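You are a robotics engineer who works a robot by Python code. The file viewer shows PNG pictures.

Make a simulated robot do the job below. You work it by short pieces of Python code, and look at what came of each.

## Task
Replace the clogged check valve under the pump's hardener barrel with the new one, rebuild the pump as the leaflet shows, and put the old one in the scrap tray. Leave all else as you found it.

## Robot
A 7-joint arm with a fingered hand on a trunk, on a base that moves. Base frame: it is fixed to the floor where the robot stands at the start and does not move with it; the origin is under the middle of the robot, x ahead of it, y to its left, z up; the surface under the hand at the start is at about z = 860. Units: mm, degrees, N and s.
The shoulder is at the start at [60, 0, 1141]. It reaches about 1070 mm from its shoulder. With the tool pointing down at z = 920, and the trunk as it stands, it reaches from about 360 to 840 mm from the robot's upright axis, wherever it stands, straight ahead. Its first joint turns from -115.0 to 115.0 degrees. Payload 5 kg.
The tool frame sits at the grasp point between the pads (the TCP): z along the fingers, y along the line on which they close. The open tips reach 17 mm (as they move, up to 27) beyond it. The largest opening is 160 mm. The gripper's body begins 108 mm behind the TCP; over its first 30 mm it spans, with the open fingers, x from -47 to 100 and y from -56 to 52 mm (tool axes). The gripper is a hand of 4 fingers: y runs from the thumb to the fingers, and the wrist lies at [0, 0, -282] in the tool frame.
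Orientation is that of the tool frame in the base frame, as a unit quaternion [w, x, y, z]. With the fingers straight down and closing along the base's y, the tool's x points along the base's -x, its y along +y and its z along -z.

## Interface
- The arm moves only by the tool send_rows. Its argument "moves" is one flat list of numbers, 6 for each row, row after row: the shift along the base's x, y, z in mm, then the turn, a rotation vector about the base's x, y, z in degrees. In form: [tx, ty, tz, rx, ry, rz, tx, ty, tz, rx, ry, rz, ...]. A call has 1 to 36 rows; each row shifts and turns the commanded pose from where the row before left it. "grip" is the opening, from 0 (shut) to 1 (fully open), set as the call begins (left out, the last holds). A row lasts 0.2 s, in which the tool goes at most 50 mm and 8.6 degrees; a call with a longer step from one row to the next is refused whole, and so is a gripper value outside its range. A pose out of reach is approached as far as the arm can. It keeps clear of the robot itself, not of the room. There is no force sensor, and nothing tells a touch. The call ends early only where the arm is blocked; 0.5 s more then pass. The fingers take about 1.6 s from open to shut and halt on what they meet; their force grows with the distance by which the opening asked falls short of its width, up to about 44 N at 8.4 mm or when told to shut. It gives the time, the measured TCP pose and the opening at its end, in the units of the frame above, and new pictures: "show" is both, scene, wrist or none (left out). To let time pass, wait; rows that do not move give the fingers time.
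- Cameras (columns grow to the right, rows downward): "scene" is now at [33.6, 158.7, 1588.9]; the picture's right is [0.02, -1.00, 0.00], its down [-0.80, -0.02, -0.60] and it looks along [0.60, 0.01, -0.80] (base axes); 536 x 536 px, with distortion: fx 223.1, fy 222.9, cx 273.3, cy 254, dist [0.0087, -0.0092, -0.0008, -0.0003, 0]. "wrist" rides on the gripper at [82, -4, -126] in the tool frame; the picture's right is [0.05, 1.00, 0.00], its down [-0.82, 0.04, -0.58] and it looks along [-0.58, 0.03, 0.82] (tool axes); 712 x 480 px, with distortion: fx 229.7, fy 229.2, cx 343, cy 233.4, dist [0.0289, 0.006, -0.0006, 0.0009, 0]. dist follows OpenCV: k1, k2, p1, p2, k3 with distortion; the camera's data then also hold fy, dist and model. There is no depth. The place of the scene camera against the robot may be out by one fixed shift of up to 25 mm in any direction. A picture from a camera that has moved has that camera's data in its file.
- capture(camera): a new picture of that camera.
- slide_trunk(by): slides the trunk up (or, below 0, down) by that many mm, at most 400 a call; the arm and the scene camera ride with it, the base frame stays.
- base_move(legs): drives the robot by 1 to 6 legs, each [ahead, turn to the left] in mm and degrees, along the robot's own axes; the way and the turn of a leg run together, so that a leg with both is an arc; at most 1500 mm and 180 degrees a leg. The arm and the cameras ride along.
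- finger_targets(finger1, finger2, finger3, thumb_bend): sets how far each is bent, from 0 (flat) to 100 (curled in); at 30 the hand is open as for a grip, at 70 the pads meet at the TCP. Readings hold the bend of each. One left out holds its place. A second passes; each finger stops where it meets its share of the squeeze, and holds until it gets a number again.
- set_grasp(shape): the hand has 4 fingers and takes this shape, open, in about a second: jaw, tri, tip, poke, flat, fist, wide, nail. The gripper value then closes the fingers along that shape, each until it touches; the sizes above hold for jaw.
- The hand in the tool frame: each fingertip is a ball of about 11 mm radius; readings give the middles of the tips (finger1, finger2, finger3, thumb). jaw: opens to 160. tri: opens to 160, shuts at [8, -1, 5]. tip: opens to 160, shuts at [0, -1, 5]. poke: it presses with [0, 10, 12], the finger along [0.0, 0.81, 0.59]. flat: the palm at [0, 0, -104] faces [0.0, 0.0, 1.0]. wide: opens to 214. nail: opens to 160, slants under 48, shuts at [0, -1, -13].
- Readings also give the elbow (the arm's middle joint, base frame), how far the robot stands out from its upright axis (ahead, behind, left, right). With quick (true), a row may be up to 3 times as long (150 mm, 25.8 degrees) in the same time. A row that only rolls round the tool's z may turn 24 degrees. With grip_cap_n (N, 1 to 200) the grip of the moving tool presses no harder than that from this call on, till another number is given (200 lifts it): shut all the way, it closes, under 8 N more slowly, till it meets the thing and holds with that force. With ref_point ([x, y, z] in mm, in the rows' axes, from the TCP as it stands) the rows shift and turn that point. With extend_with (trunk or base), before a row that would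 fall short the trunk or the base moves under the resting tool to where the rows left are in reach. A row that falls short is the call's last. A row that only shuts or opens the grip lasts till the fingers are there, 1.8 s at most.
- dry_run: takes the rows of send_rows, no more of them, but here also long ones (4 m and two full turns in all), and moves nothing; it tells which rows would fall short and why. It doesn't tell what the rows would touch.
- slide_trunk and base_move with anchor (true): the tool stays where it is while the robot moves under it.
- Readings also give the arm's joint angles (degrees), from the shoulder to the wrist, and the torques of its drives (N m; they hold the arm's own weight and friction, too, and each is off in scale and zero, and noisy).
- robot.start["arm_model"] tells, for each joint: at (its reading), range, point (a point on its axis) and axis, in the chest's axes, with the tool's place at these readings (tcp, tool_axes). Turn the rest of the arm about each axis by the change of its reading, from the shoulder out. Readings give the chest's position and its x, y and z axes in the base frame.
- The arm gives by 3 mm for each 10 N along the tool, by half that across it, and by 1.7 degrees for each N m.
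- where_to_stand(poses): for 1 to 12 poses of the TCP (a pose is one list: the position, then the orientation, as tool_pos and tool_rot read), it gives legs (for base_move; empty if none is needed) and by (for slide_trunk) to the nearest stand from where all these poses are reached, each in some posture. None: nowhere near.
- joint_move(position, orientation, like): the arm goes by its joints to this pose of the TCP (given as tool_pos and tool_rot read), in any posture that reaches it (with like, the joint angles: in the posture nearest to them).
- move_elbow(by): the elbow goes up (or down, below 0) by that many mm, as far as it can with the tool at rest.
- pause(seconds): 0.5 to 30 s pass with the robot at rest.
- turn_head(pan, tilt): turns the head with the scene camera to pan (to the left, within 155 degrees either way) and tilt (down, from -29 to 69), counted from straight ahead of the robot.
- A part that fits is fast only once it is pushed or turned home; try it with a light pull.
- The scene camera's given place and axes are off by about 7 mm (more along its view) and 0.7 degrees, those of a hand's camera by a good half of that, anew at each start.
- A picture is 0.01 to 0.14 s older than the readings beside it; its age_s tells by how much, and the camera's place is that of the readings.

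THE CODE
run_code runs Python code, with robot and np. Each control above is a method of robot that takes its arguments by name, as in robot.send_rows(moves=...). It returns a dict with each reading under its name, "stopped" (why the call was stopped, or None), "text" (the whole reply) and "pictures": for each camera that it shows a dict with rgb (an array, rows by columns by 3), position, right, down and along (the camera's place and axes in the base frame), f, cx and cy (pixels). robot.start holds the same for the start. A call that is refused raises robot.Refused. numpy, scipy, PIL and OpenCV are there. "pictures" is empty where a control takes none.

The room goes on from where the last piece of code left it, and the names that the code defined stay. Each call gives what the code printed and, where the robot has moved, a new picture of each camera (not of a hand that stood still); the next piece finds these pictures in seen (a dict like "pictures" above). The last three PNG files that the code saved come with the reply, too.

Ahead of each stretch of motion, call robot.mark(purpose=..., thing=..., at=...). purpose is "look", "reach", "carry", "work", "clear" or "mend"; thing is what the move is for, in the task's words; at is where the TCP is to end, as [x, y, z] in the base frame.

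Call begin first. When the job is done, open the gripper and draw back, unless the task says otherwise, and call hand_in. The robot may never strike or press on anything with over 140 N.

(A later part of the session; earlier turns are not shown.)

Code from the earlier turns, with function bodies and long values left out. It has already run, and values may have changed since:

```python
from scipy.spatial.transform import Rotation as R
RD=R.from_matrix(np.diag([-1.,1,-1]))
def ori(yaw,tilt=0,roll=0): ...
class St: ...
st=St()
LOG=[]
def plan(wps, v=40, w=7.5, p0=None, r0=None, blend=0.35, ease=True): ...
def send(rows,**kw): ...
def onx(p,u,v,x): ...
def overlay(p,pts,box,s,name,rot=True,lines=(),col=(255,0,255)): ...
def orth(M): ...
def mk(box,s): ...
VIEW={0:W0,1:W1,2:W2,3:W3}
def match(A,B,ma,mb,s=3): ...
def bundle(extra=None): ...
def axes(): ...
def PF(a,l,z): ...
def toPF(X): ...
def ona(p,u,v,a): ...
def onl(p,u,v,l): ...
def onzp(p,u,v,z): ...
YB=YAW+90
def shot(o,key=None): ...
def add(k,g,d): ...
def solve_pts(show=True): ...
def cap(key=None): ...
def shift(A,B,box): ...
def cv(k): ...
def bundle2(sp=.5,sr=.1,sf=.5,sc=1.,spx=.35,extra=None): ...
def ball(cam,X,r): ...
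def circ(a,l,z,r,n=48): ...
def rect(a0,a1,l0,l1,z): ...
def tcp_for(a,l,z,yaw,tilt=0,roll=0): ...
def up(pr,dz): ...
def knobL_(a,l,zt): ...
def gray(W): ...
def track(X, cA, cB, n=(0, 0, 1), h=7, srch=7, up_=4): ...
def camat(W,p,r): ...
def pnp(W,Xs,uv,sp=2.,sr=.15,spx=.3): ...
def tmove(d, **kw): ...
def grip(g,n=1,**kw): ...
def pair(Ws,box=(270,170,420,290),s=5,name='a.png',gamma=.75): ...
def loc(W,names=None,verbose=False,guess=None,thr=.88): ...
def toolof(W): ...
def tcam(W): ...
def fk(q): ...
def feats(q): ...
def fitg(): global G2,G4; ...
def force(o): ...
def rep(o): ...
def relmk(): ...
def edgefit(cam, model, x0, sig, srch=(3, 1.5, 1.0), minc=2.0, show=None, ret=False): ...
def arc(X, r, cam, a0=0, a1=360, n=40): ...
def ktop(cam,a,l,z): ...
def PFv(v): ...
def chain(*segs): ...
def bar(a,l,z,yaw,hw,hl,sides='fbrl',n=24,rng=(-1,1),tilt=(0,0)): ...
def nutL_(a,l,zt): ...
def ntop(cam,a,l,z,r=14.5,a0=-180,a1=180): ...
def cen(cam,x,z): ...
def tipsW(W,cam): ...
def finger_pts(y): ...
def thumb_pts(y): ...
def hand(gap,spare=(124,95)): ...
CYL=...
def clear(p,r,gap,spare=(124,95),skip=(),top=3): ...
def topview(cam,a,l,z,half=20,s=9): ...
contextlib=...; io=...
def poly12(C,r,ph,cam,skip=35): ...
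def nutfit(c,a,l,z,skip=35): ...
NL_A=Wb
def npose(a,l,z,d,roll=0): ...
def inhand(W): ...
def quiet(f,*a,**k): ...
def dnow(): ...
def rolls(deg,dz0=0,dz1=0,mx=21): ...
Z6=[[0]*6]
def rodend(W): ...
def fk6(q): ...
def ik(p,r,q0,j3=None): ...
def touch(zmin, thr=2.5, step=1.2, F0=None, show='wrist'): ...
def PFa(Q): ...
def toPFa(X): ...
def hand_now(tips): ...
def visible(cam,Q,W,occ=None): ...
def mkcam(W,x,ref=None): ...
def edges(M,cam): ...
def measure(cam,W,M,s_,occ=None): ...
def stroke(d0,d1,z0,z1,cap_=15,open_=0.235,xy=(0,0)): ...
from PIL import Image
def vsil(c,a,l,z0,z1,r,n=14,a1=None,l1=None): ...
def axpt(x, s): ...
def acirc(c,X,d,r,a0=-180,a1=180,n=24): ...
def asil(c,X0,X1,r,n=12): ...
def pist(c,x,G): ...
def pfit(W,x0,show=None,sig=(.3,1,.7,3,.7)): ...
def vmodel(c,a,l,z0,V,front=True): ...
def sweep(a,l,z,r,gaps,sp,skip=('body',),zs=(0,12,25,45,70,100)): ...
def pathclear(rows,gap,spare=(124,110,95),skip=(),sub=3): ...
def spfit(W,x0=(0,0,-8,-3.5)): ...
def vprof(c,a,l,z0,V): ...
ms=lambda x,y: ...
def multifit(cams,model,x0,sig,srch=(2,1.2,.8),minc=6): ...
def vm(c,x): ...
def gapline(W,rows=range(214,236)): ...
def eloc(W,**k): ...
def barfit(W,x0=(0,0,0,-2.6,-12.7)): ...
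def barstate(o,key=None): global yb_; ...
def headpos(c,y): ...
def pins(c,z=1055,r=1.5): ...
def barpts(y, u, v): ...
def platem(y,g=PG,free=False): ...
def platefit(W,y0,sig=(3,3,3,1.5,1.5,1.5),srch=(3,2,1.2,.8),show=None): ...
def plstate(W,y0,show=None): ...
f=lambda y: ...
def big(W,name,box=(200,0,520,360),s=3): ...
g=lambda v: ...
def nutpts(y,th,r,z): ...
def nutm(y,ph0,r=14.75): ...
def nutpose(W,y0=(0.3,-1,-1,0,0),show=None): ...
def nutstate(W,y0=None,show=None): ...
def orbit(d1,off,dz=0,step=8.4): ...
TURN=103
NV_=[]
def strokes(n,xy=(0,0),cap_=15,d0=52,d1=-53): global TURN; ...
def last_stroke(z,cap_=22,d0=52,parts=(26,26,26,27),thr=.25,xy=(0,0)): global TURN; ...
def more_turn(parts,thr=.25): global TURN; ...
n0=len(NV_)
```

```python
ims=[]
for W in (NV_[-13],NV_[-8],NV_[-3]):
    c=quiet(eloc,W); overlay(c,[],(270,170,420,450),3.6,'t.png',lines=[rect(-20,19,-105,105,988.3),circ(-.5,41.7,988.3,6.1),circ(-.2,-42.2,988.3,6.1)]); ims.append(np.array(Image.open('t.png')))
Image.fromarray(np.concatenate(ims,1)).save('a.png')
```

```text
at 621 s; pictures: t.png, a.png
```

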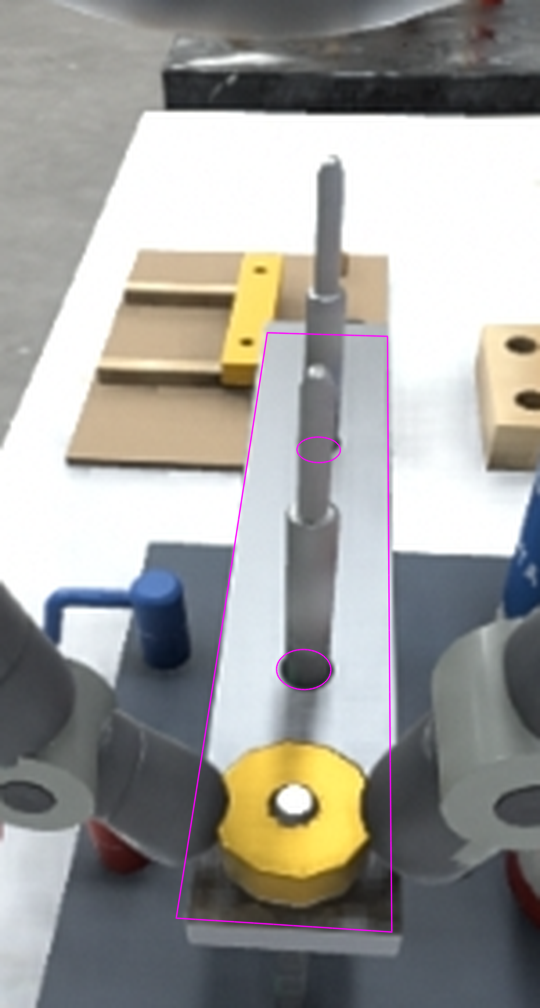

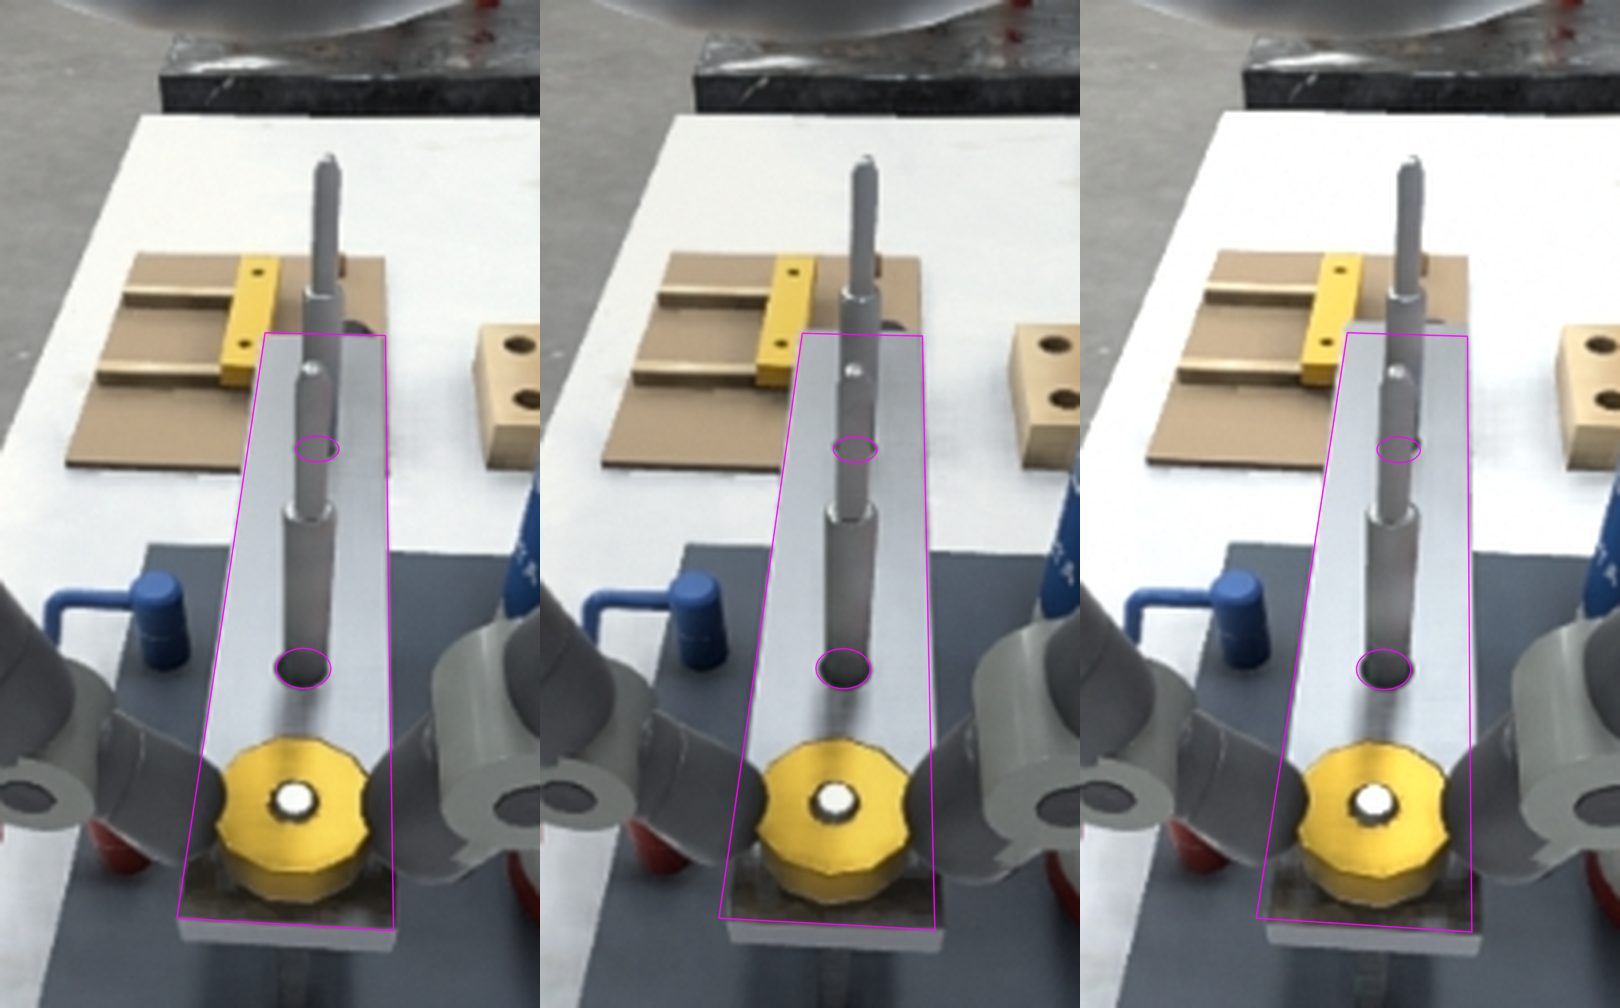

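```python
def farend(W,s=1,z0=988.3,pr=True):
    c=quiet(eloc,W)
    f=lambda x:[np.linspace(PF(-18,s*104.3,x[0]),PF(-8,s*104.3,x[0]),8),np.linspace(PF(8,s*104.3,x[0]),PF(17,s*104.3,x[0]),8)]
    return quiet(edgefit,c,f,[z0],[5],srch=(2.5,1.2,.8))[0].round(2)
for i in range(-15,0):
    W=NV_[i]; d=(np.degrees((W['cmd'][1]*RD.inv()).as_rotvec()[2])-YB+180)%360-180
    if abs(d)<30: print(i,round(d),[farend(W,z0=z) for z in (988,990,992)])
print(farend(VIEW['PL_E']),farend(VIEW['PL_A']))
```

```text
-14 26 [np.float64(988.4), np.float64(991.15), np.float64(991.16)]
-13 0 [np.float64(988.28), np.float64(988.28), np.float64(991.89)]
-12 -26 [np.float64(988.46), np.float64(988.43), np.float64(991.52)]
-9 26 [np.float64(989.26), np.float64(989.26), np.float64(990.95)]
-8 0 [np.float64(989.81), np.float64(989.81), np.float64(989.81)]
-7 -26 [np.float64(990.42), np.float64(990.42), np.float64(990.43)]
-4 26 [np.float64(988.5), np.float64(991.63), np.float64(991.65)]
-3 0 [np.float64(987.43), np.float64(992.33), np.float64(992.33)]
-2 -26 [np.float64(985.13), np.float64(992.84), np.float64(992.84)]
988.03 987.92
at 621 s; pictures: none, as the robot has not moved
```

```python
robot.mark(purpose='mend',thing='thumb nut',at=[float(x) for x in st.p+[0,0,.8]])
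o=quiet(send,rolls(80,0,.35)+Z6,show='wrist'); W=quiet(shot,o); TURN-=80; print(TURN,[farend(W,z0=z) for z in (990,992)],o['joint torques'][4:])
o=stroke(-53,27,st.p[2],st.p[2]+.3,cap_=18); W=quiet(shot,o); TURN-=80; print(TURN,[farend(W,z0=z) for z in (988,990)])
o=stroke(-53,0,st.p[2],st.p[2]+.2,cap_=18); W=quiet(shot,o); TURN-=53; print(TURN,[farend(W,z0=z) for z in (988,990)])
c=quiet(eloc,W); overlay(c,[],(270,170,420,450),3.6,'a.png',lines=[rect(-20,19,-105,105,988.3)])
```

```text
1598 [np.float64(991.77), np.float64(991.78)] [-1.03, -0.65, -0.05]
t 627.6 z 1003.9 back [-9.  -0.2] end [-6.9  5.9] [-1.25, -0.91, -0.05] None | nut [ 0.16 -0.54 14.57] angle 18.9 rod end above nut 0.97 r 2.94
1518 [np.float64(987.74), np.float64(990.81)]
t 632.3 z 1004.1 back [-6.6  0.5] end [-7.7  4. ] [-0.44, -0.76, 0.02] None | nut [ 0.01 -0.19 14.66] angle 1.1 rod end above nut 0.68 r 3.00
1465 [np.float64(989.05), np.float64(989.05)]
at 632 s; pictures: scene, wrist, a.png
```

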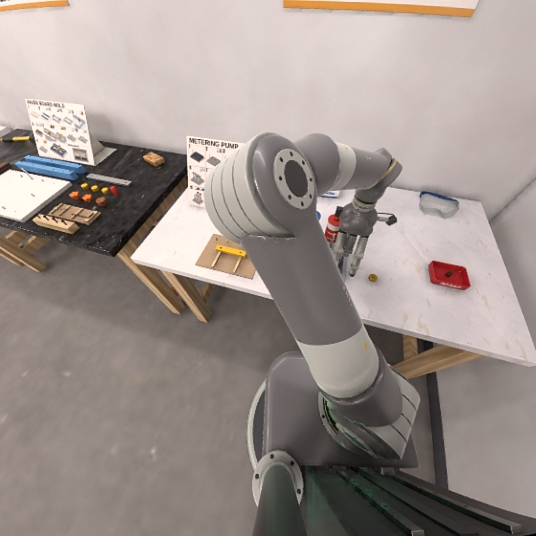

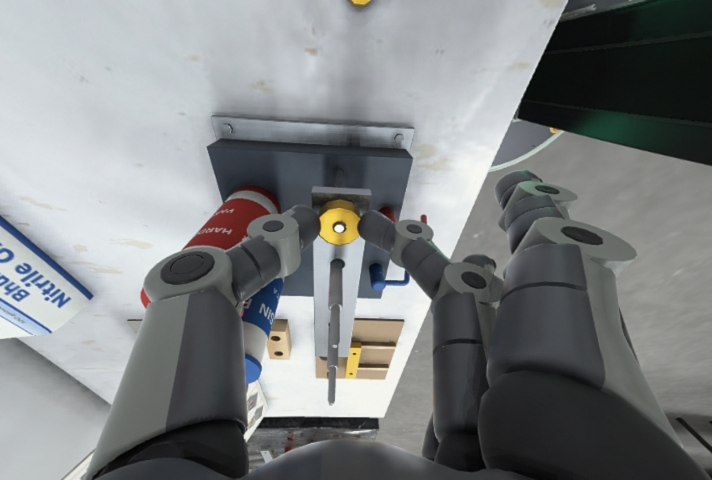

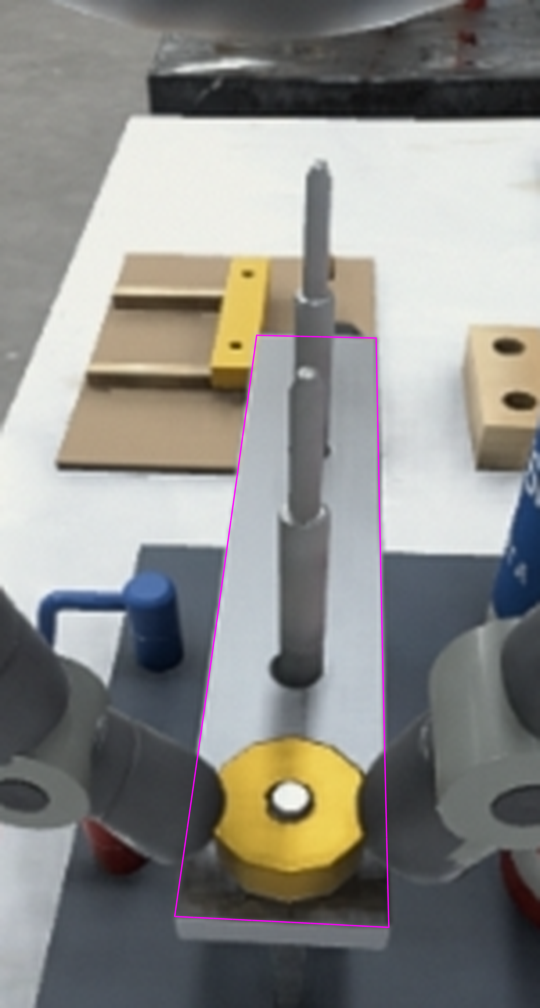

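```python
o=quiet(send,[[0,0,.03,0,0,9]]*3+Z6,show='wrist'); W=quiet(shot,o); TURN-=27; print(TURN,[farend(W,z0=z) for z in (987,988,989)]); inhand(W)
c=quiet(eloc,W); overlay(c,[],(200,170,420,450),3.6,'a.png',lines=[rect(-20,19,-105,105,988.3)])
```

```text
1438 [np.float64(988.54), np.float64(990.05), np.float64(988.53)]
nut [ 0.36 -1.05 14.56] angle 28.6 rod end above nut 0.63 r 2.93
at 633 s; pictures: scene, wrist, a.png
```

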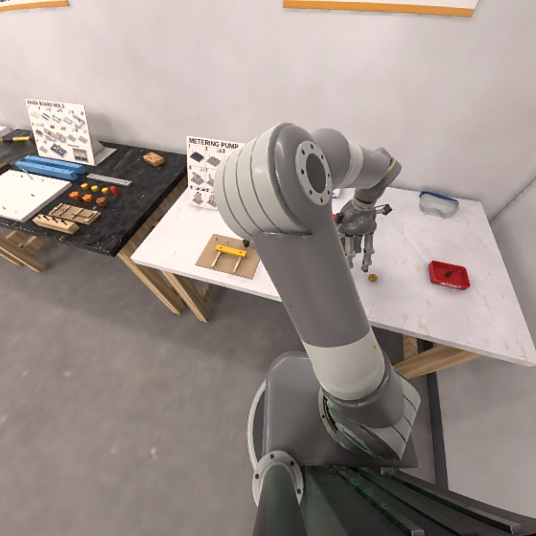

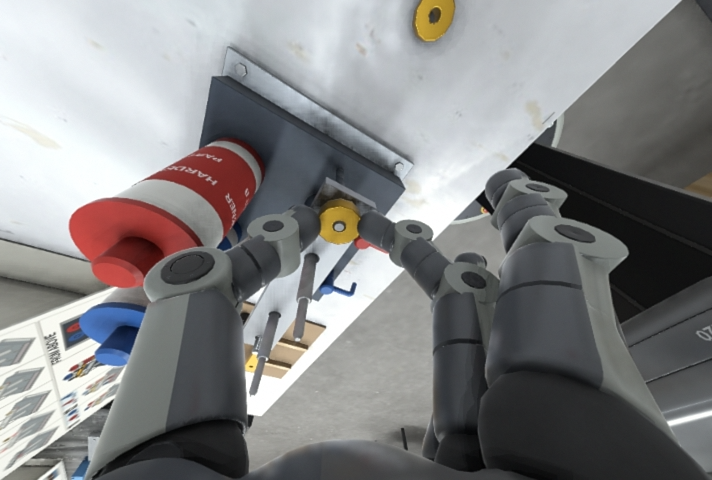

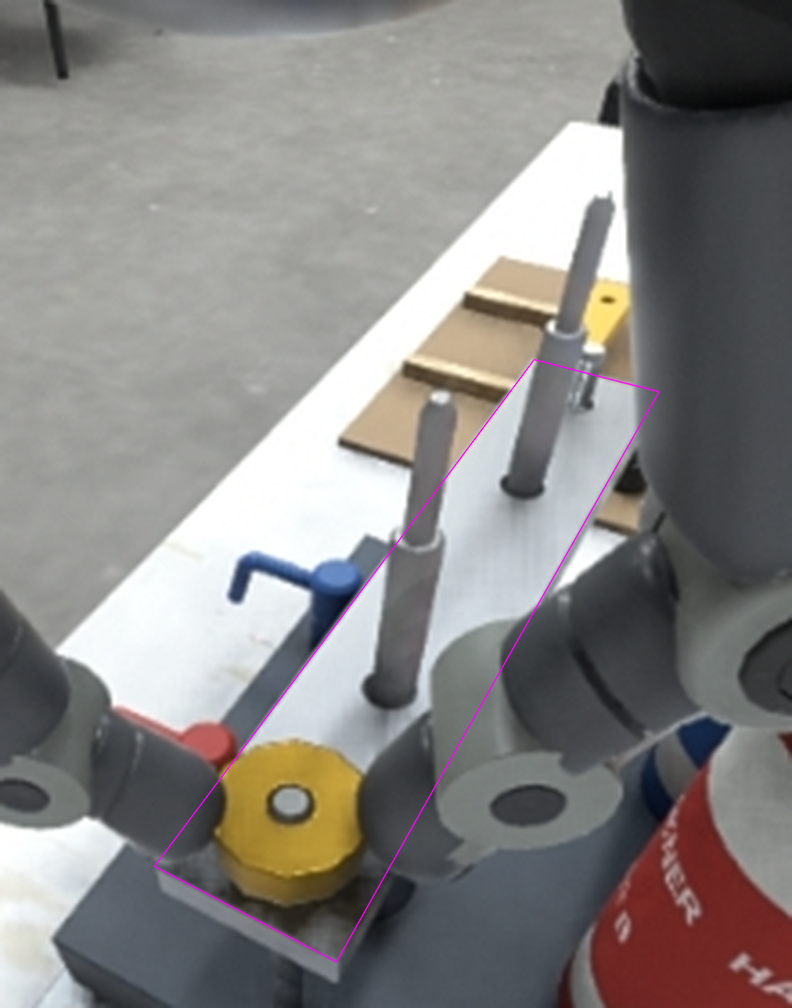

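```python
CYL['nutR']=(-.15,-88.6,15,988,1005)
for d in (-60,-53,-40,-20,0,20,40,52,60):
    print(d,clear(PF(-.95,87.2,1002.5),ori(YB+d),38,spare=(124,107,95),top=4,skip=('tieL',)))
W=VIEW['NR_6']; c=quiet(eloc,W); x=nutfit(c,-7.6,-223,878.8,skip=0)
W=VIEW['NR_5']; c=quiet(eloc,W); x=nutfit(c,-7.6,-223,878.8,skip=0)
W=VIEW['NR_7']; c=quiet(eloc,W); x=nutfit(c,-7.6,-223,878.8,skip=0)
```

```text
-60 [(3.4, 'rodB', 'th_0'), (3.5, 'plate', 'th_0'), (14.6, 'barB', 'th_0'), (22.3, 'lidB', 'th_1')]
-53 [(3.5, 'plate', 'f2_0'), (8.3, 'rodB', 'th_0'), (15.9, 'barB', 'th_0'), (17.3, 'lidB', 'th_1')]
-40 [(2.5, 'plate', 'f2_0'), (10.5, 'lidB', 'th_1'), (15.2, 'resB', 'th_1'), (16.8, 'rodB', 'th_0')]
-20 [(4.6, 'plate', 'f2_0'), (8.5, 'lidB', 'th_1'), (13.2, 'resB', 'th_1'), (14.8, 'lkB', 'th_1')]
0 [(5.7, 'plate', 'f2_0'), (17.0, 'lidB', 'th_1'), (21.5, 'resB', 'th_1'), (27.5, 'lkB', 'th_1')]
20 [(4.6, 'plate', 'f2_0'), (26.1, 'barB', 'f2_0'), (29.4, 'rodB', 'f2_0'), (32.6, 'lidB', 'th_1')]
40 [(2.4, 'plate', 'f2_0'), (18.7, 'barB', 'f2_0'), (19.2, 'rodB', 'f2_0'), (49.7, 'lidB', 'th_1')]
52 [(2.0, 'plate', 'f2_0'), (12.0, 'rodB', 'f2_0'), (15.2, 'barB', 'f2_0'), (32.6, 'rodR', 'f1_1')]
60 [(2.0, 'plate', 'f2_0'), (6.5, 'rodB', 'f2_0'), (13.5, 'barB', 'f2_0'), (18.7, 'rodR', 'f1_1')]
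nut [  -7.85 -223.26   14.71] angle 13.5 rod end above nut 3.64 r 3.24
nut [  -7.82 -223.73   14.75] angle 14.7 rod end above nut 5.24 r 3.20
nut [  -7.79 -223.59   14.7 ] angle 14.4 rod end above nut 0.88 r 3.32
at 633 s; pictures: none, as the robot has not moved
```

```python
robot.mark(purpose='clear',thing='thumb nut',at=[float(x) for x in st.p+[0,0,28]])
o=grip(0.26,1)
r1=plan([(st.p+[0,0,30],None),(PF(-3,-150,1030),None),(PF(-5.4,-221.3,950),ori(YB+29.4)),(PF(-5.4,-221.3,893),None)],v=32,blend=.4)[0]
print(pathclear(r1,42,spare=(124,)),len(r1))
robot.mark(purpose='reach',thing='thumb nut',at=[float(x) for x in PF(-5.4,-221.3,879.6)])
o=send(np.r_[r1,Z6],show='wrist'); W=shot(o,'NL_6'); c=eloc(W); x=nutfit(c,-7.8,-223.5,878.8)
d=c['tr'].inv().apply(PF(x[0],x[1],878.8)-c['tp']); print('nut top in tool',d.round(2))
```

```text
t 634.9 cmd PF [   1.4  -86.9 1004.2] err [-2.6 -1.   0.6] gap 41.4 Fup [-6.0, 1.0] J7 -35.9 T567 [-0.2, -0.04, -0.02] T1 0.42 stop None
[(4.9, 'nutR', 'f2_0', 0), (40.9, 'plate', 'th_0', 4)] 10
t 637.5 cmd PF [  -5.4 -221.3  893. ] err [-3.4 -0.  -0.3] gap 41.2 Fup [-4.8, 0.4] J7 -68.0 T567 [-0.16, 0.09, -0.01] T1 0.24 stop None
   cam-tool err [-3.98 -1.7   0.22] [-0.07  0.26 -0.16] PF [  -8.8 -224.   893.2] tips [[31.0, 125.5, -15.6], [0.4, 31.2, 6.8], [-30.2, 124.4, -15.5], [0.3, -34.1, 3.9]] bend [2.0, 60.0, 2.0, 59.0]
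   eloc n=30 mad 0.08 tool PF [  -7.74 -222.32  892.17] vis-cmd [-2.34 -1.02 -0.83] [-0.09  0.25 -0.13]
nut [  -7.68 -222.89   14.74] angle 14.5 rod end above nut 0.00 r 3.10
nut top in tool [ 0.51  0.16 13.37]
at 638 s; pictures: scene, wrist
```

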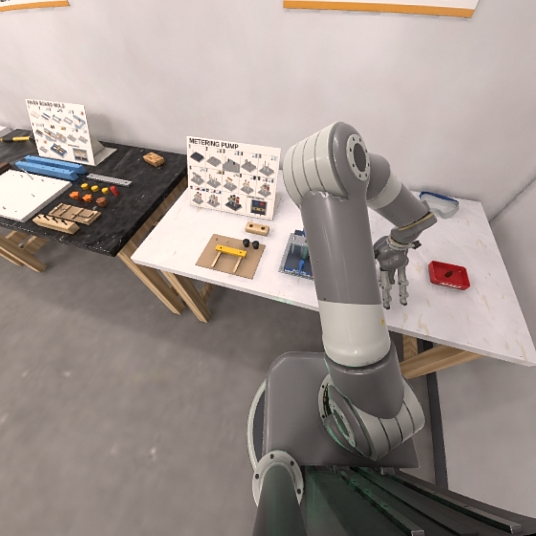

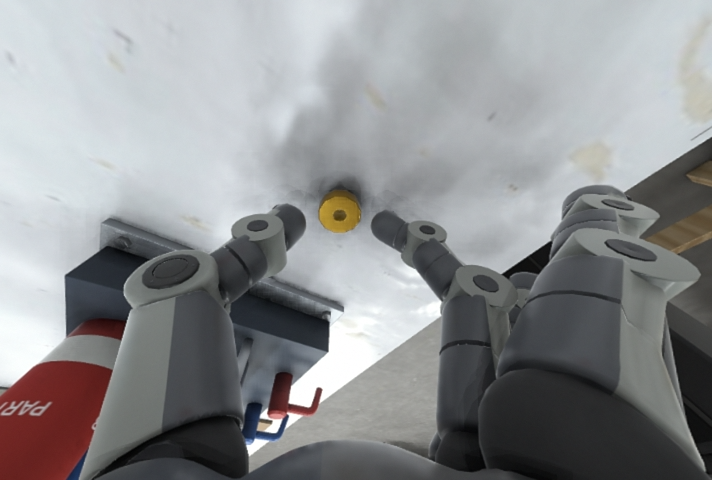

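```python
F0=np.array(force(st.last))
rows=plan([(st.p+st.r.apply([.3,.6,13.6]),None)],v=6)[0]
o=send(np.r_[rows,Z6],show='wrist'); W=shot(o,'NL_7'); y=nutpose(W); inhand(W); print(np.array(force(o))-F0)
if abs(y[0])<2.5 and abs(y[1])<2.5 and not o['stopped']:
    o=send(Z6*2,grip=0,grip_cap_n=15,show='wrist'); W2=shot(o,'NL_D'); y3=nutpose(W2); inhand(W2)
    pair([W,W2,VIEW['NR_D']],box=(280,170,410,290),s=4)
```

```text
t 638.6 cmd PF [  -5.8 -221.9  879.4] err [-2.7 -0.2  0.6] gap 41.2 Fup [-5.8, 2.2] J7 -69.4 T567 [-0.15, 0.1, -0.06] T1 0.23 stop None
   cam-tool err [-1.84 -1.04  1.78] [-0.17  0.24 -0.01] PF [  -7.3 -223.3  881.2] tips [[31.0, 125.5, -15.6], [0.4, 31.2, 6.8], [-30.2, 124.4, -15.5], [0.3, -34.1, 3.9]] bend [2.0, 60.0, 2.0, 59.0]
nut pose in tool [-0.33  0.4   1.41 -0.26 -0.97 14.2 ] bottom [-0.59  0.47 16.91]
nut [-0.33 -1.25 14.57] angle 15.2 rod end above nut 1.69 r 3.02
[-1.   1.8]
t 640.3 cmd PF [  -5.8 -221.9  879.4] err [-2.7 -0.4  0.6] gap 26.3 Fup [-5.5, 1.5] J7 -69.5 T567 [-0.23, -0.01, 0.0] T1 0.25 stop None
   cam-tool err [-1.75 -1.16  1.85] [-0.18  0.21 -0.03] PF [  -7.2 -223.4  881.3] tips [[29.7, 107.2, -1.5], [0.3, 20.4, 6.7], [-30.0, 107.2, -2.0], [0.0, -25.8, 3.1]] bend [17.0, 65.0, 17.0, 63.0]
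nut pose in tool [ 0.01 -2.12  0.42 -1.54 -0.57  9.22] bottom [-0.15 -1.7  15.91]
nut [ 2.31 -1.09 14.53] angle 19.0 rod end above nut 1.24 r 3.34
at 640 s; pictures: scene, wrist, a.png
```

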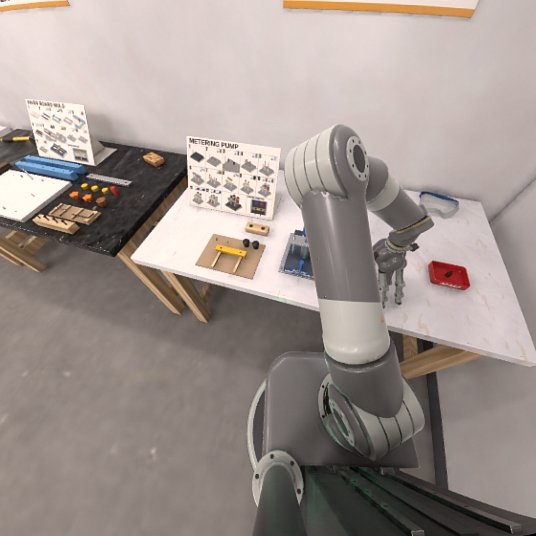

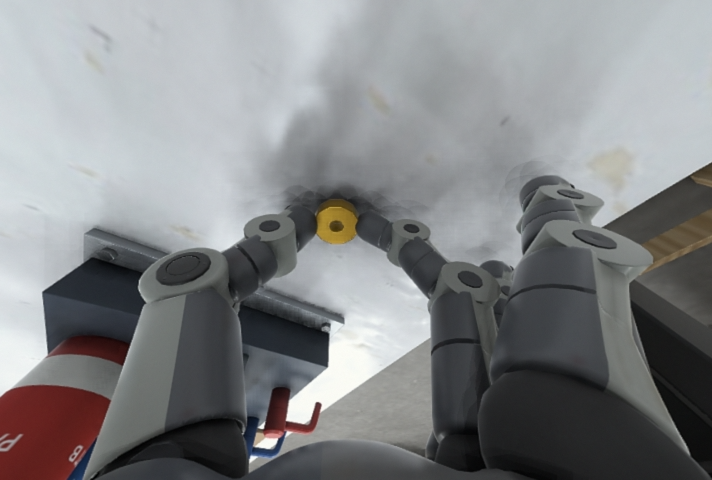

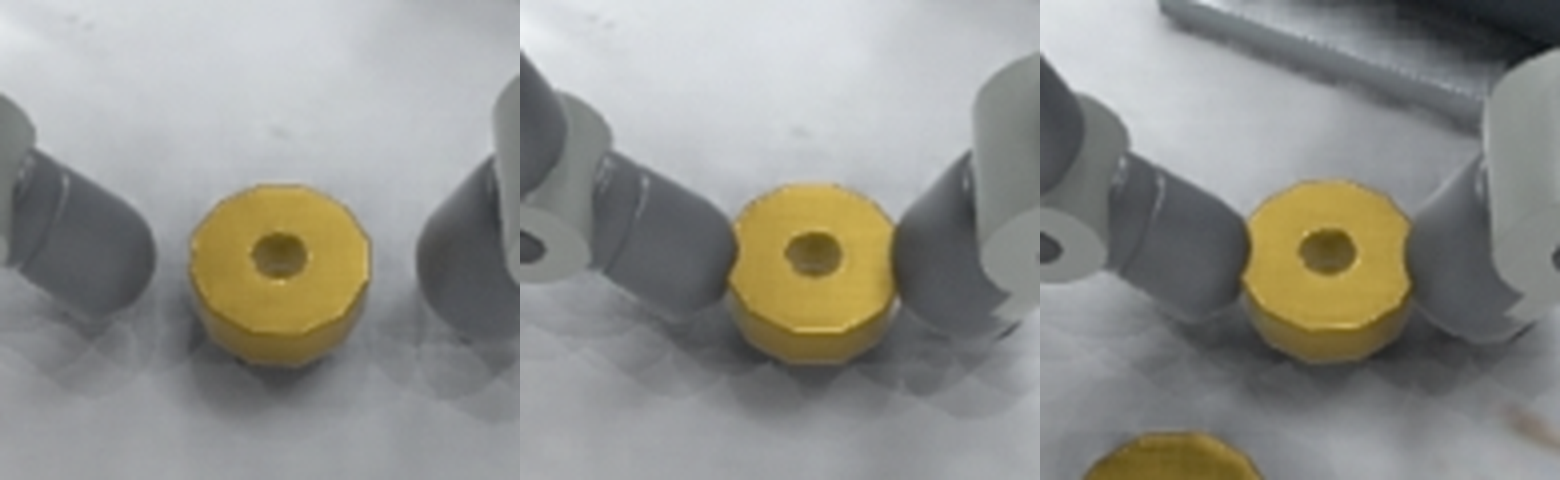

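```python
robot.mark(purpose='carry',thing='thumb nut',at=[float(x) for x in PF(0,88,1010)])
r1=chain(([(st.p+[0,0,10],None)],dict(v=6,ease=False)),([(PF(-6,-205,1010),ori(YB+33)),(PF(-4,-110,1092),ori(YB+39)),(PF(-0.5,87,1092),ori(YB+50)),(PF(-0.5,87,1027),None)],dict(v=36,blend=.4)))
print(pathclear(r1,28,spare=(107,95),skip=()),len(r1))
o=send(np.r_[r1,Z6],show='wrist'); W=shot(o,'NL_8'); c,y,T=nutstate(W,show='a.png'); inhand(W)
print(o["joints allow a turn about the tool's z of"],o['joint angles'])
overlay(c,[],(280,150,410,290),6,'b.png',lines=[circ(-.95,87.2,1005,3),circ(-.95,87.2,988.3,5)])
```

```text
[(12.3, 'rodB', 'f2_0', 16), (26.9, 'rodR', 'th_0', 11), (51.1, 'nutR', 'th_0', 7), (66.3, 'plate', 'th_1', 4)] 18
t 644.5 cmd PF [  -0.5   87.  1027. ] err [-3.8 -0.2  0.1] gap 26.2 Fup [-5.8, 1.1] J7 -33.7 T567 [-0.28, 0.09, -0.08] T1 -0.07 stop None
   cam-tool err [-3.7  -0.3  -0.03] [-0.01 -0.03  0.09] PF [  -4.    85.8 1027. ] tips [[29.9, 96.0, 4.0], [0.3, 20.4, 6.7], [-29.8, 93.5, 3.8], [0.1, -25.7, 2.8]] bend [25.0, 65.0, 27.0, 63.0]
   eloc n=178 mad 0.06 tool PF [  -4.15   85.16 1026.11] vis-cmd [-3.65 -1.84 -0.89] [-0.02  0.05  0.08]
nut pose in tool [-0.37 -2.14  1.27 -1.52 -0.71 10.82] bottom [-0.56 -1.73 16.76]
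nut top PF [  -3.06   87.03 1024.83]
nut [ 1.91 -1.14 14.56] angle 18.5 rod end above nut 0.38 r 3.24
[210.0, -150.0] [-67.2, 38.2, -73.2, 106.8, -117.6, -78.5, -33.7]
at 644 s; pictures: scene, wrist, a.png, b.png
```

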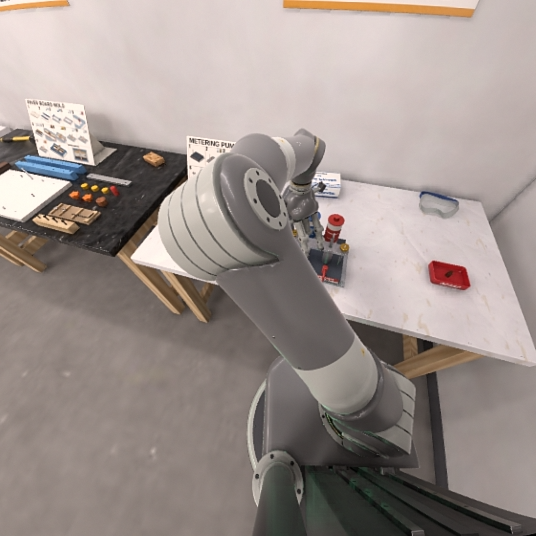

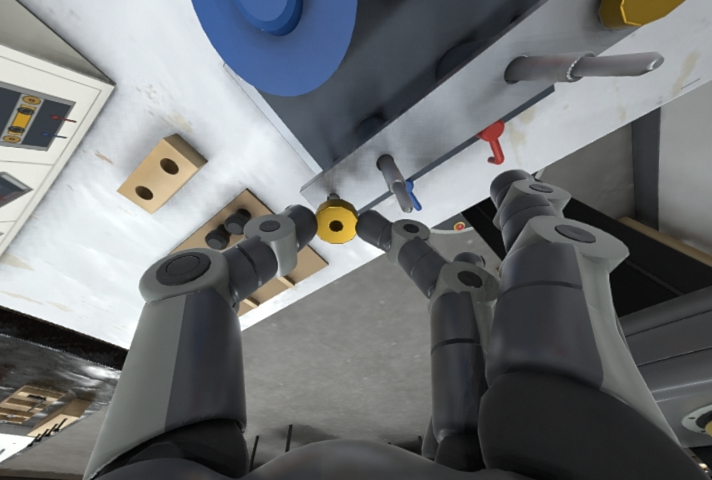

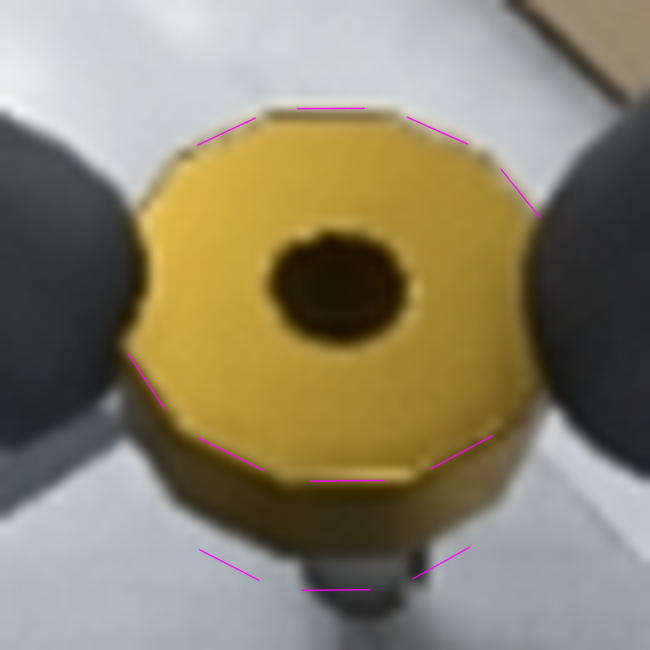

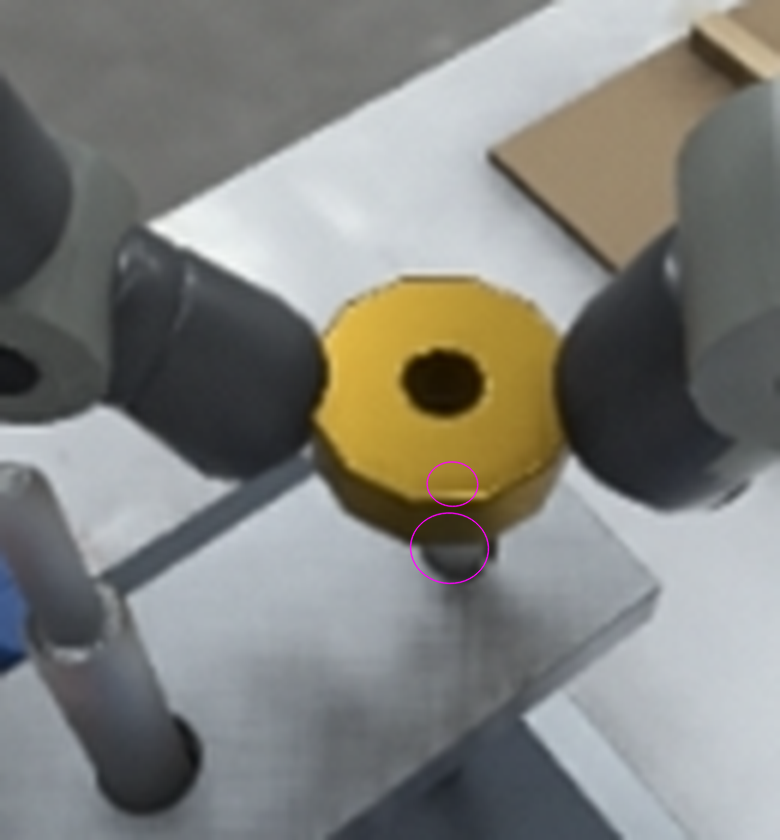

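```python
y3=np.array([0.1,-2.1,.5,-1.5,-.5,10.8])
o=send([list(PFv([2.05,.65,-3]))+[0,0,0]]+Z6,show='wrist'); W=shot(o); c,y,T=nutstate(W); F0=np.array(force(o))
B=toPF(c['tp']+c['tr'].apply([0,-1.8,16])); print('bottom',B.round(2)); e=np.array([-.95,87.2])-B[:2]
if np.hypot(*e)<1.6:
    o=send([list(PFv([e[0]*.8,e[1]*.8,-1.5]))+[0,0,0]])
    o=touch(1017,thr=5,step=1.9,F0=F0); W=cap('NL_9'); c,y,T=nutstate(W,show='a.png')
```

```text
t 645.0 cmd PF [   1.5   87.6 1024. ] err [-2.6  0.4 -0.2] gap 26.2 Fup [-4.8, 1.0] J7 -33.8 T567 [-0.15, -0.1, 0.04] T1 0.07 stop None
   cam-tool err [-2.77 -0.8   0.87] [-0.13  0.02  0.12] PF [  -0.9   86.2 1024.9] tips [[29.9, 96.0, 4.0], [0.3, 20.4, 6.7], [-29.8, 93.5, 3.8], [0.1, -25.7, 2.8]] bend [25.0, 65.0, 27.0, 63.0]
   eloc n=176 mad 0.12 tool PF [  -2.51   85.84 1024.25] vis-cmd [-4.06 -1.81  0.25] [-0.04 -0.01  0.13]
nut pose in tool [-0.21 -2.15  1.06 -1.9  -0.6  10.9 ] bottom [-0.37 -1.64 16.55]
nut top PF [  -1.29   87.62 1023.18]
bottom [  -1.35   87.21 1008.24]
t 645.6 cmd PF [   1.9   87.6 1022.5] err [-3.5  0.3  1.1] gap 26.2 Fup [-5.6, 1.7] J7 -34.0 T567 [-0.27, 0.05, -0.06] T1 0.0 stop None
   z 1020.6 dF [ 0.6 -0.2]
   z 1018.7 dF [1.9 0.7]
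   z 1017.0 dF [1.  0.4]
   cap err [-1.92 -1.03 -1.21] [-0.08 -0.03  0.15] PF [   0.3   86.2 1015.8] age 0.121 tips None
   eloc n=160 mad 0.14 tool PF [  -1.14   85.8  1017.99] vis-cmd [-3.01 -1.84  0.99] [-0.04 -0.01  0.15]
nut pose in tool [-1.82 -1.53  3.78  1.32 -3.52  9.84] bottom [-2.77 -1.88 19.25]
nut top PF [  -1.55   88.14 1014.21]
at 647 s; pictures: scene, wrist, a.png
```

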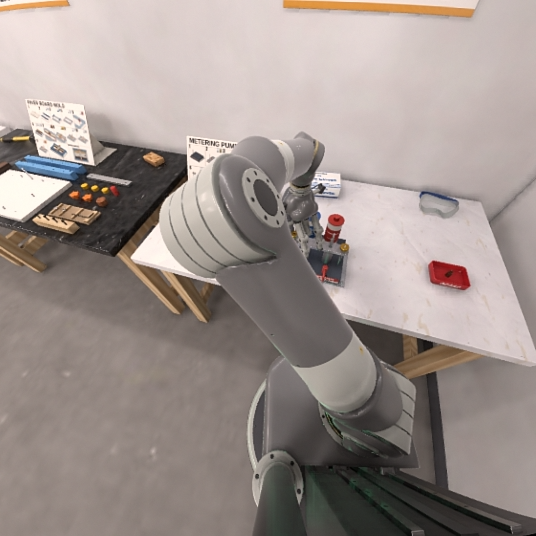

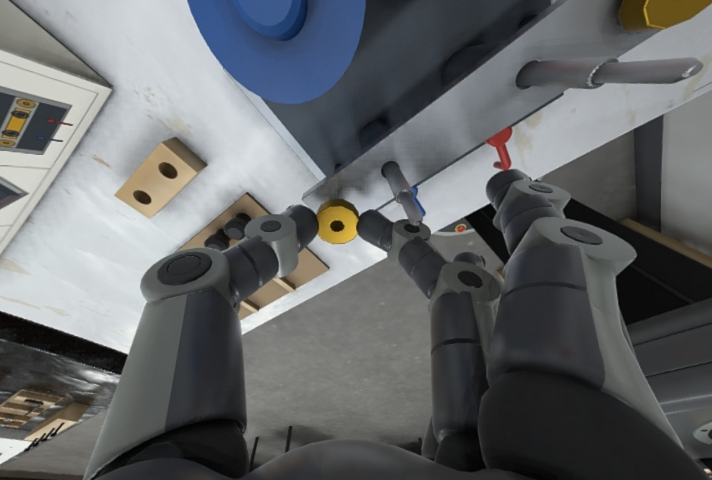

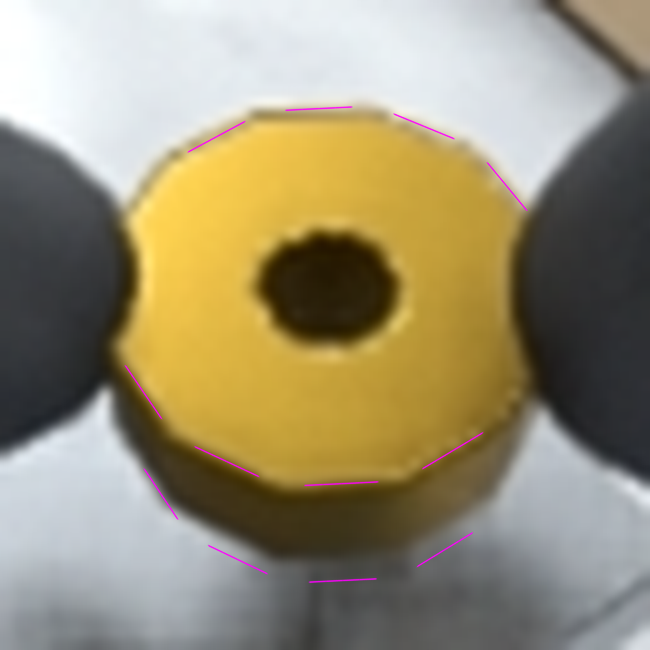

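```python
F0=np.array(force(st.last))
o=send([list(PFv([-.3,-.1,-2]))+[0,0,0],[0,0,-2,0,0,0]],show='wrist'); print(np.array(force(o))-F0)
o=touch(1008.2,thr=6,step=1.6,F0=F0); W=cap('NL_10'); c,y,T=nutstate(W,show='a.png'); inhand(W)
```

```text
t 648.0 cmd PF [   1.6   87.5 1013. ] err [-2.7 -0.5  0. ] gap 25.5 Fup [-4.4, 4.0] J7 -35.1 T567 [-0.7, -0.24, -0.04] T1 0.53 stop None
[-0.6  2.6]
   z 1011.4 dF [1.4 1.1]
   z 1009.8 dF [-1.8  0.7]
   z 1008.2 dF [3.2 3. ]
   cap err [-2.34 -0.52  1.49] [-0.05 -0.18  0.13] PF [  -0.6   86.5 1009.7] age 0.139 tips None
   eloc n=147 mad 0.08 tool PF [  -0.94   86.27 1009.72] vis-cmd [-2.51 -1.28  1.52] [ 0.01 -0.06  0.13]
nut pose in tool [-0.94 -1.41  1.84 -0.68 -2.13  8.49] bottom [-1.52 -1.22 17.33]
nut top PF [  -0.76   87.95 1007.87]
nut [ 1.44 -0.89 14.65] angle 22.6 rod end above nut 0.22 r 3.89
at 649 s; pictures: scene, wrist, a.png
```

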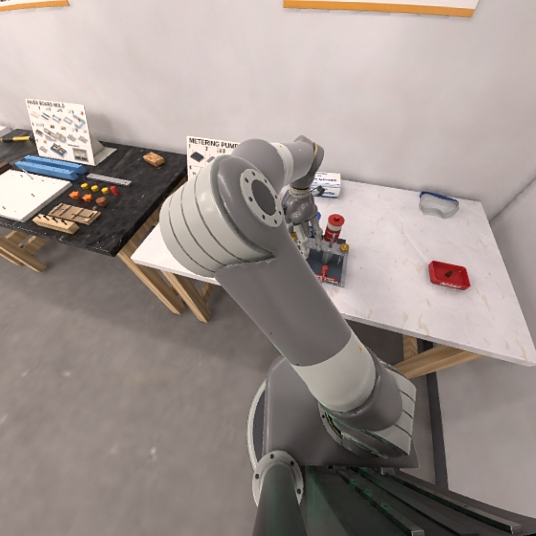

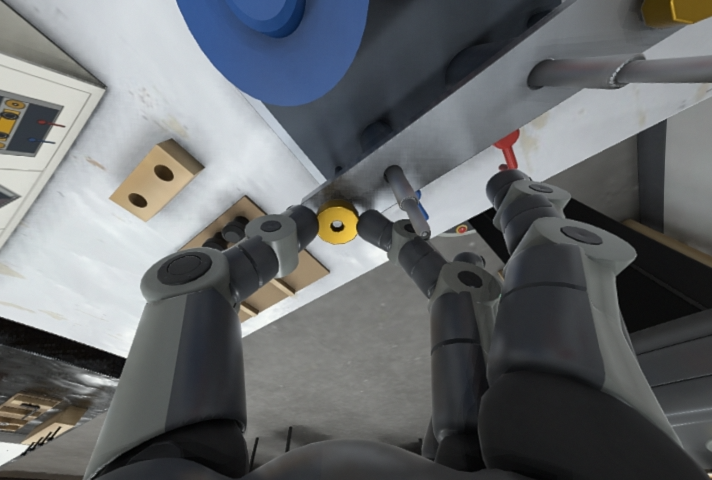

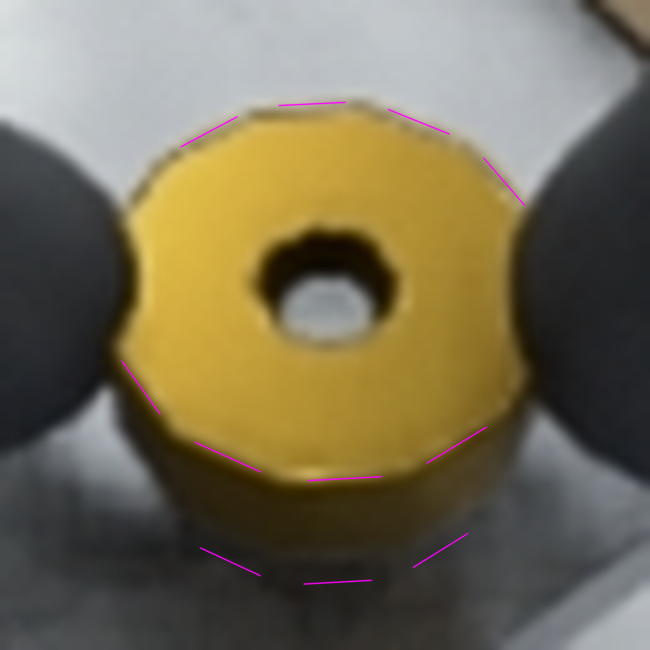

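```python
robot.mark(purpose='work',thing='thumb nut',at=[float(x) for x in st.p])
rows=orbit(-50,(0,-1.4),-.4); rows[0,2]-=.6
o=send(np.r_[rows,Z6],show='wrist'); W=shot(o,'NL_11'); c,y,T=nutstate(W); print(np.array(force(o))-F0); inhand(W)
print(toPF(st.p).round(2), 'vis-cmd',(toPF(c['tp'])-toPF(st.p)).round(2))
pair([VIEW['NL_10'],W],box=(305,190,370,255),s=7)
```

```text
t 652.2 cmd PF [   1.6   89.7 1007.2] err [-3.9 -1.4  3. ] gap 25.5 Fup [-2.0, 6.6] J7 61.4 T567 [-0.52, 0.15, 0.05] T1 0.88 stop None
   cam-tool err [-3.5  -1.43  1.79] [ 0.12 -0.09  0.13] PF [  -1.5   87.4 1009. ] tips [[30.4, 94.8, 3.8], [-0.5, 21.1, 6.2], [-29.8, 93.5, 3.8], [0.3, -24.7, 3.4]] bend [27.0, 65.0, 27.0, 63.0]
   eloc n=159 mad 0.07 tool PF [  -1.09   87.87 1008.43] vis-cmd [-2.66 -1.82  1.23] [ 0.17 -0.01  0.74]
nut pose in tool [ 0.02 -0.78  0.33 -1.13 -0.48  5.75] bottom [-0.11 -0.48 15.82]
nut top PF [  -0.59   87.26 1008.1 ]
[1.8 5.2]
nut [ 0.69 -0.93 14.71] angle 24.3 rod end above nut -0.87 r 2.92
[   1.57   89.69 1007.2 ] vis-cmd [-2.66 -1.82  1.23]
at 652 s; pictures: scene, wrist, a.png
```

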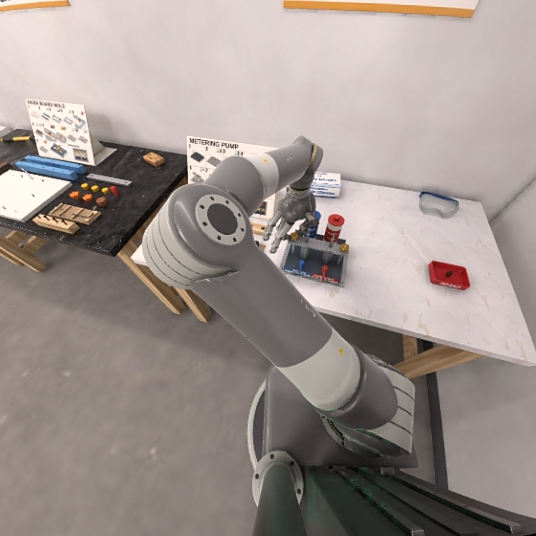

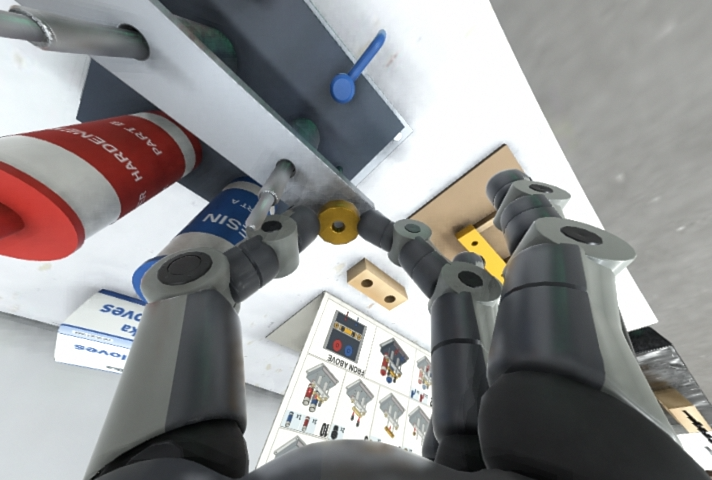

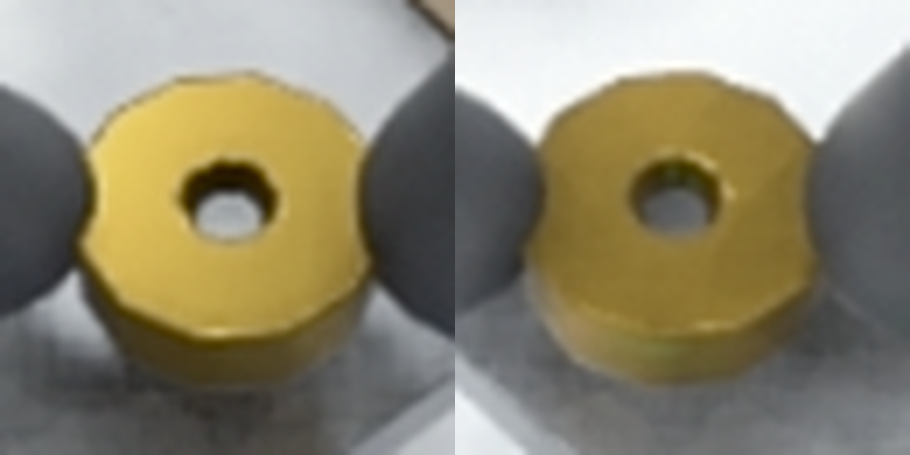

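```python
TURN=100; ZS=1008.1
o=strokes(5,xy=(.4,-.8),d0=52,d1=-50)
pair([VIEW['NL_11']]+NV_[-5:],box=(305,190,370,255),s=5)
```

```text
t 657.8 z 1007.2 back [-3.7  2.6] end [-5.7  3.4] [-0.55, 0.13, 0.06] None | nut [ 0.37 -0.54 14.78] angle 13.3 rod end above nut -1.18 r 3.24
    turn 202 tool [  -0.8   87.6 1007.4] dyaw 0.2 nut in tool [ 0.3 -0.4 -0.6  0.1 -0.6 16.9] gap 24.5
t 663.4 z 1006.9 back [-5.4 -0. ] end [-9.2  1.2] [-0.52, 0.21, 0.1] None | nut [ 0.43  0.01 14.92] angle 28.8 rod end above nut -2.28 r 2.77
    turn 304 tool [  -0.9   87.6 1006.4] dyaw 1.4 nut in tool [ 0.2 -0.4 -1.3 -0.3 -0.7  0.6] gap 24.1
t 669.1 z 1006.5 back [-3.3  1.9] end [-5.7  2.2] [-0.15, 0.42, -0.04] None | nut [ 0.4  -0.54 14.71] angle 16.2 rod end above nut -2.27 r 2.92
    turn 406 tool [  -0.8   87.6 1006.7] dyaw 0.7 nut in tool [-0.7 -0.7  0.7 -2.6 -0.4 12. ] gap 26.0
t 674.4 z 1006.2 back [-1.9  1.2] end [-5.7 -3. ] [0.33, 0.73, 0.03] None | nut [ 0.08  0.47 14.86] angle 4.1 rod end above nut -1.54 r 2.85
    turn 508 tool [  -1.2   87.  1005.9] dyaw 0.4 nut in tool [ 0.9 -0.1 -3.1  0.4  1.  26.1] gap 25.5
t 680.1 z 1005.8 back [-2.2  1.3] end [-8.5  1.8] [-0.5, 0.33, -0.01] None | nut [-0.14  0.16 14.91] angle 28.7 rod end above nut -1.23 r 2.87
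    turn 610 tool [  -0.8   87.1 1005.3] dyaw 0.1 nut in tool [ 1.1  0.1 -2.9  0.8  0.2  2.5] gap 24.9
at 680 s; pictures: scene, wrist, a.png
```

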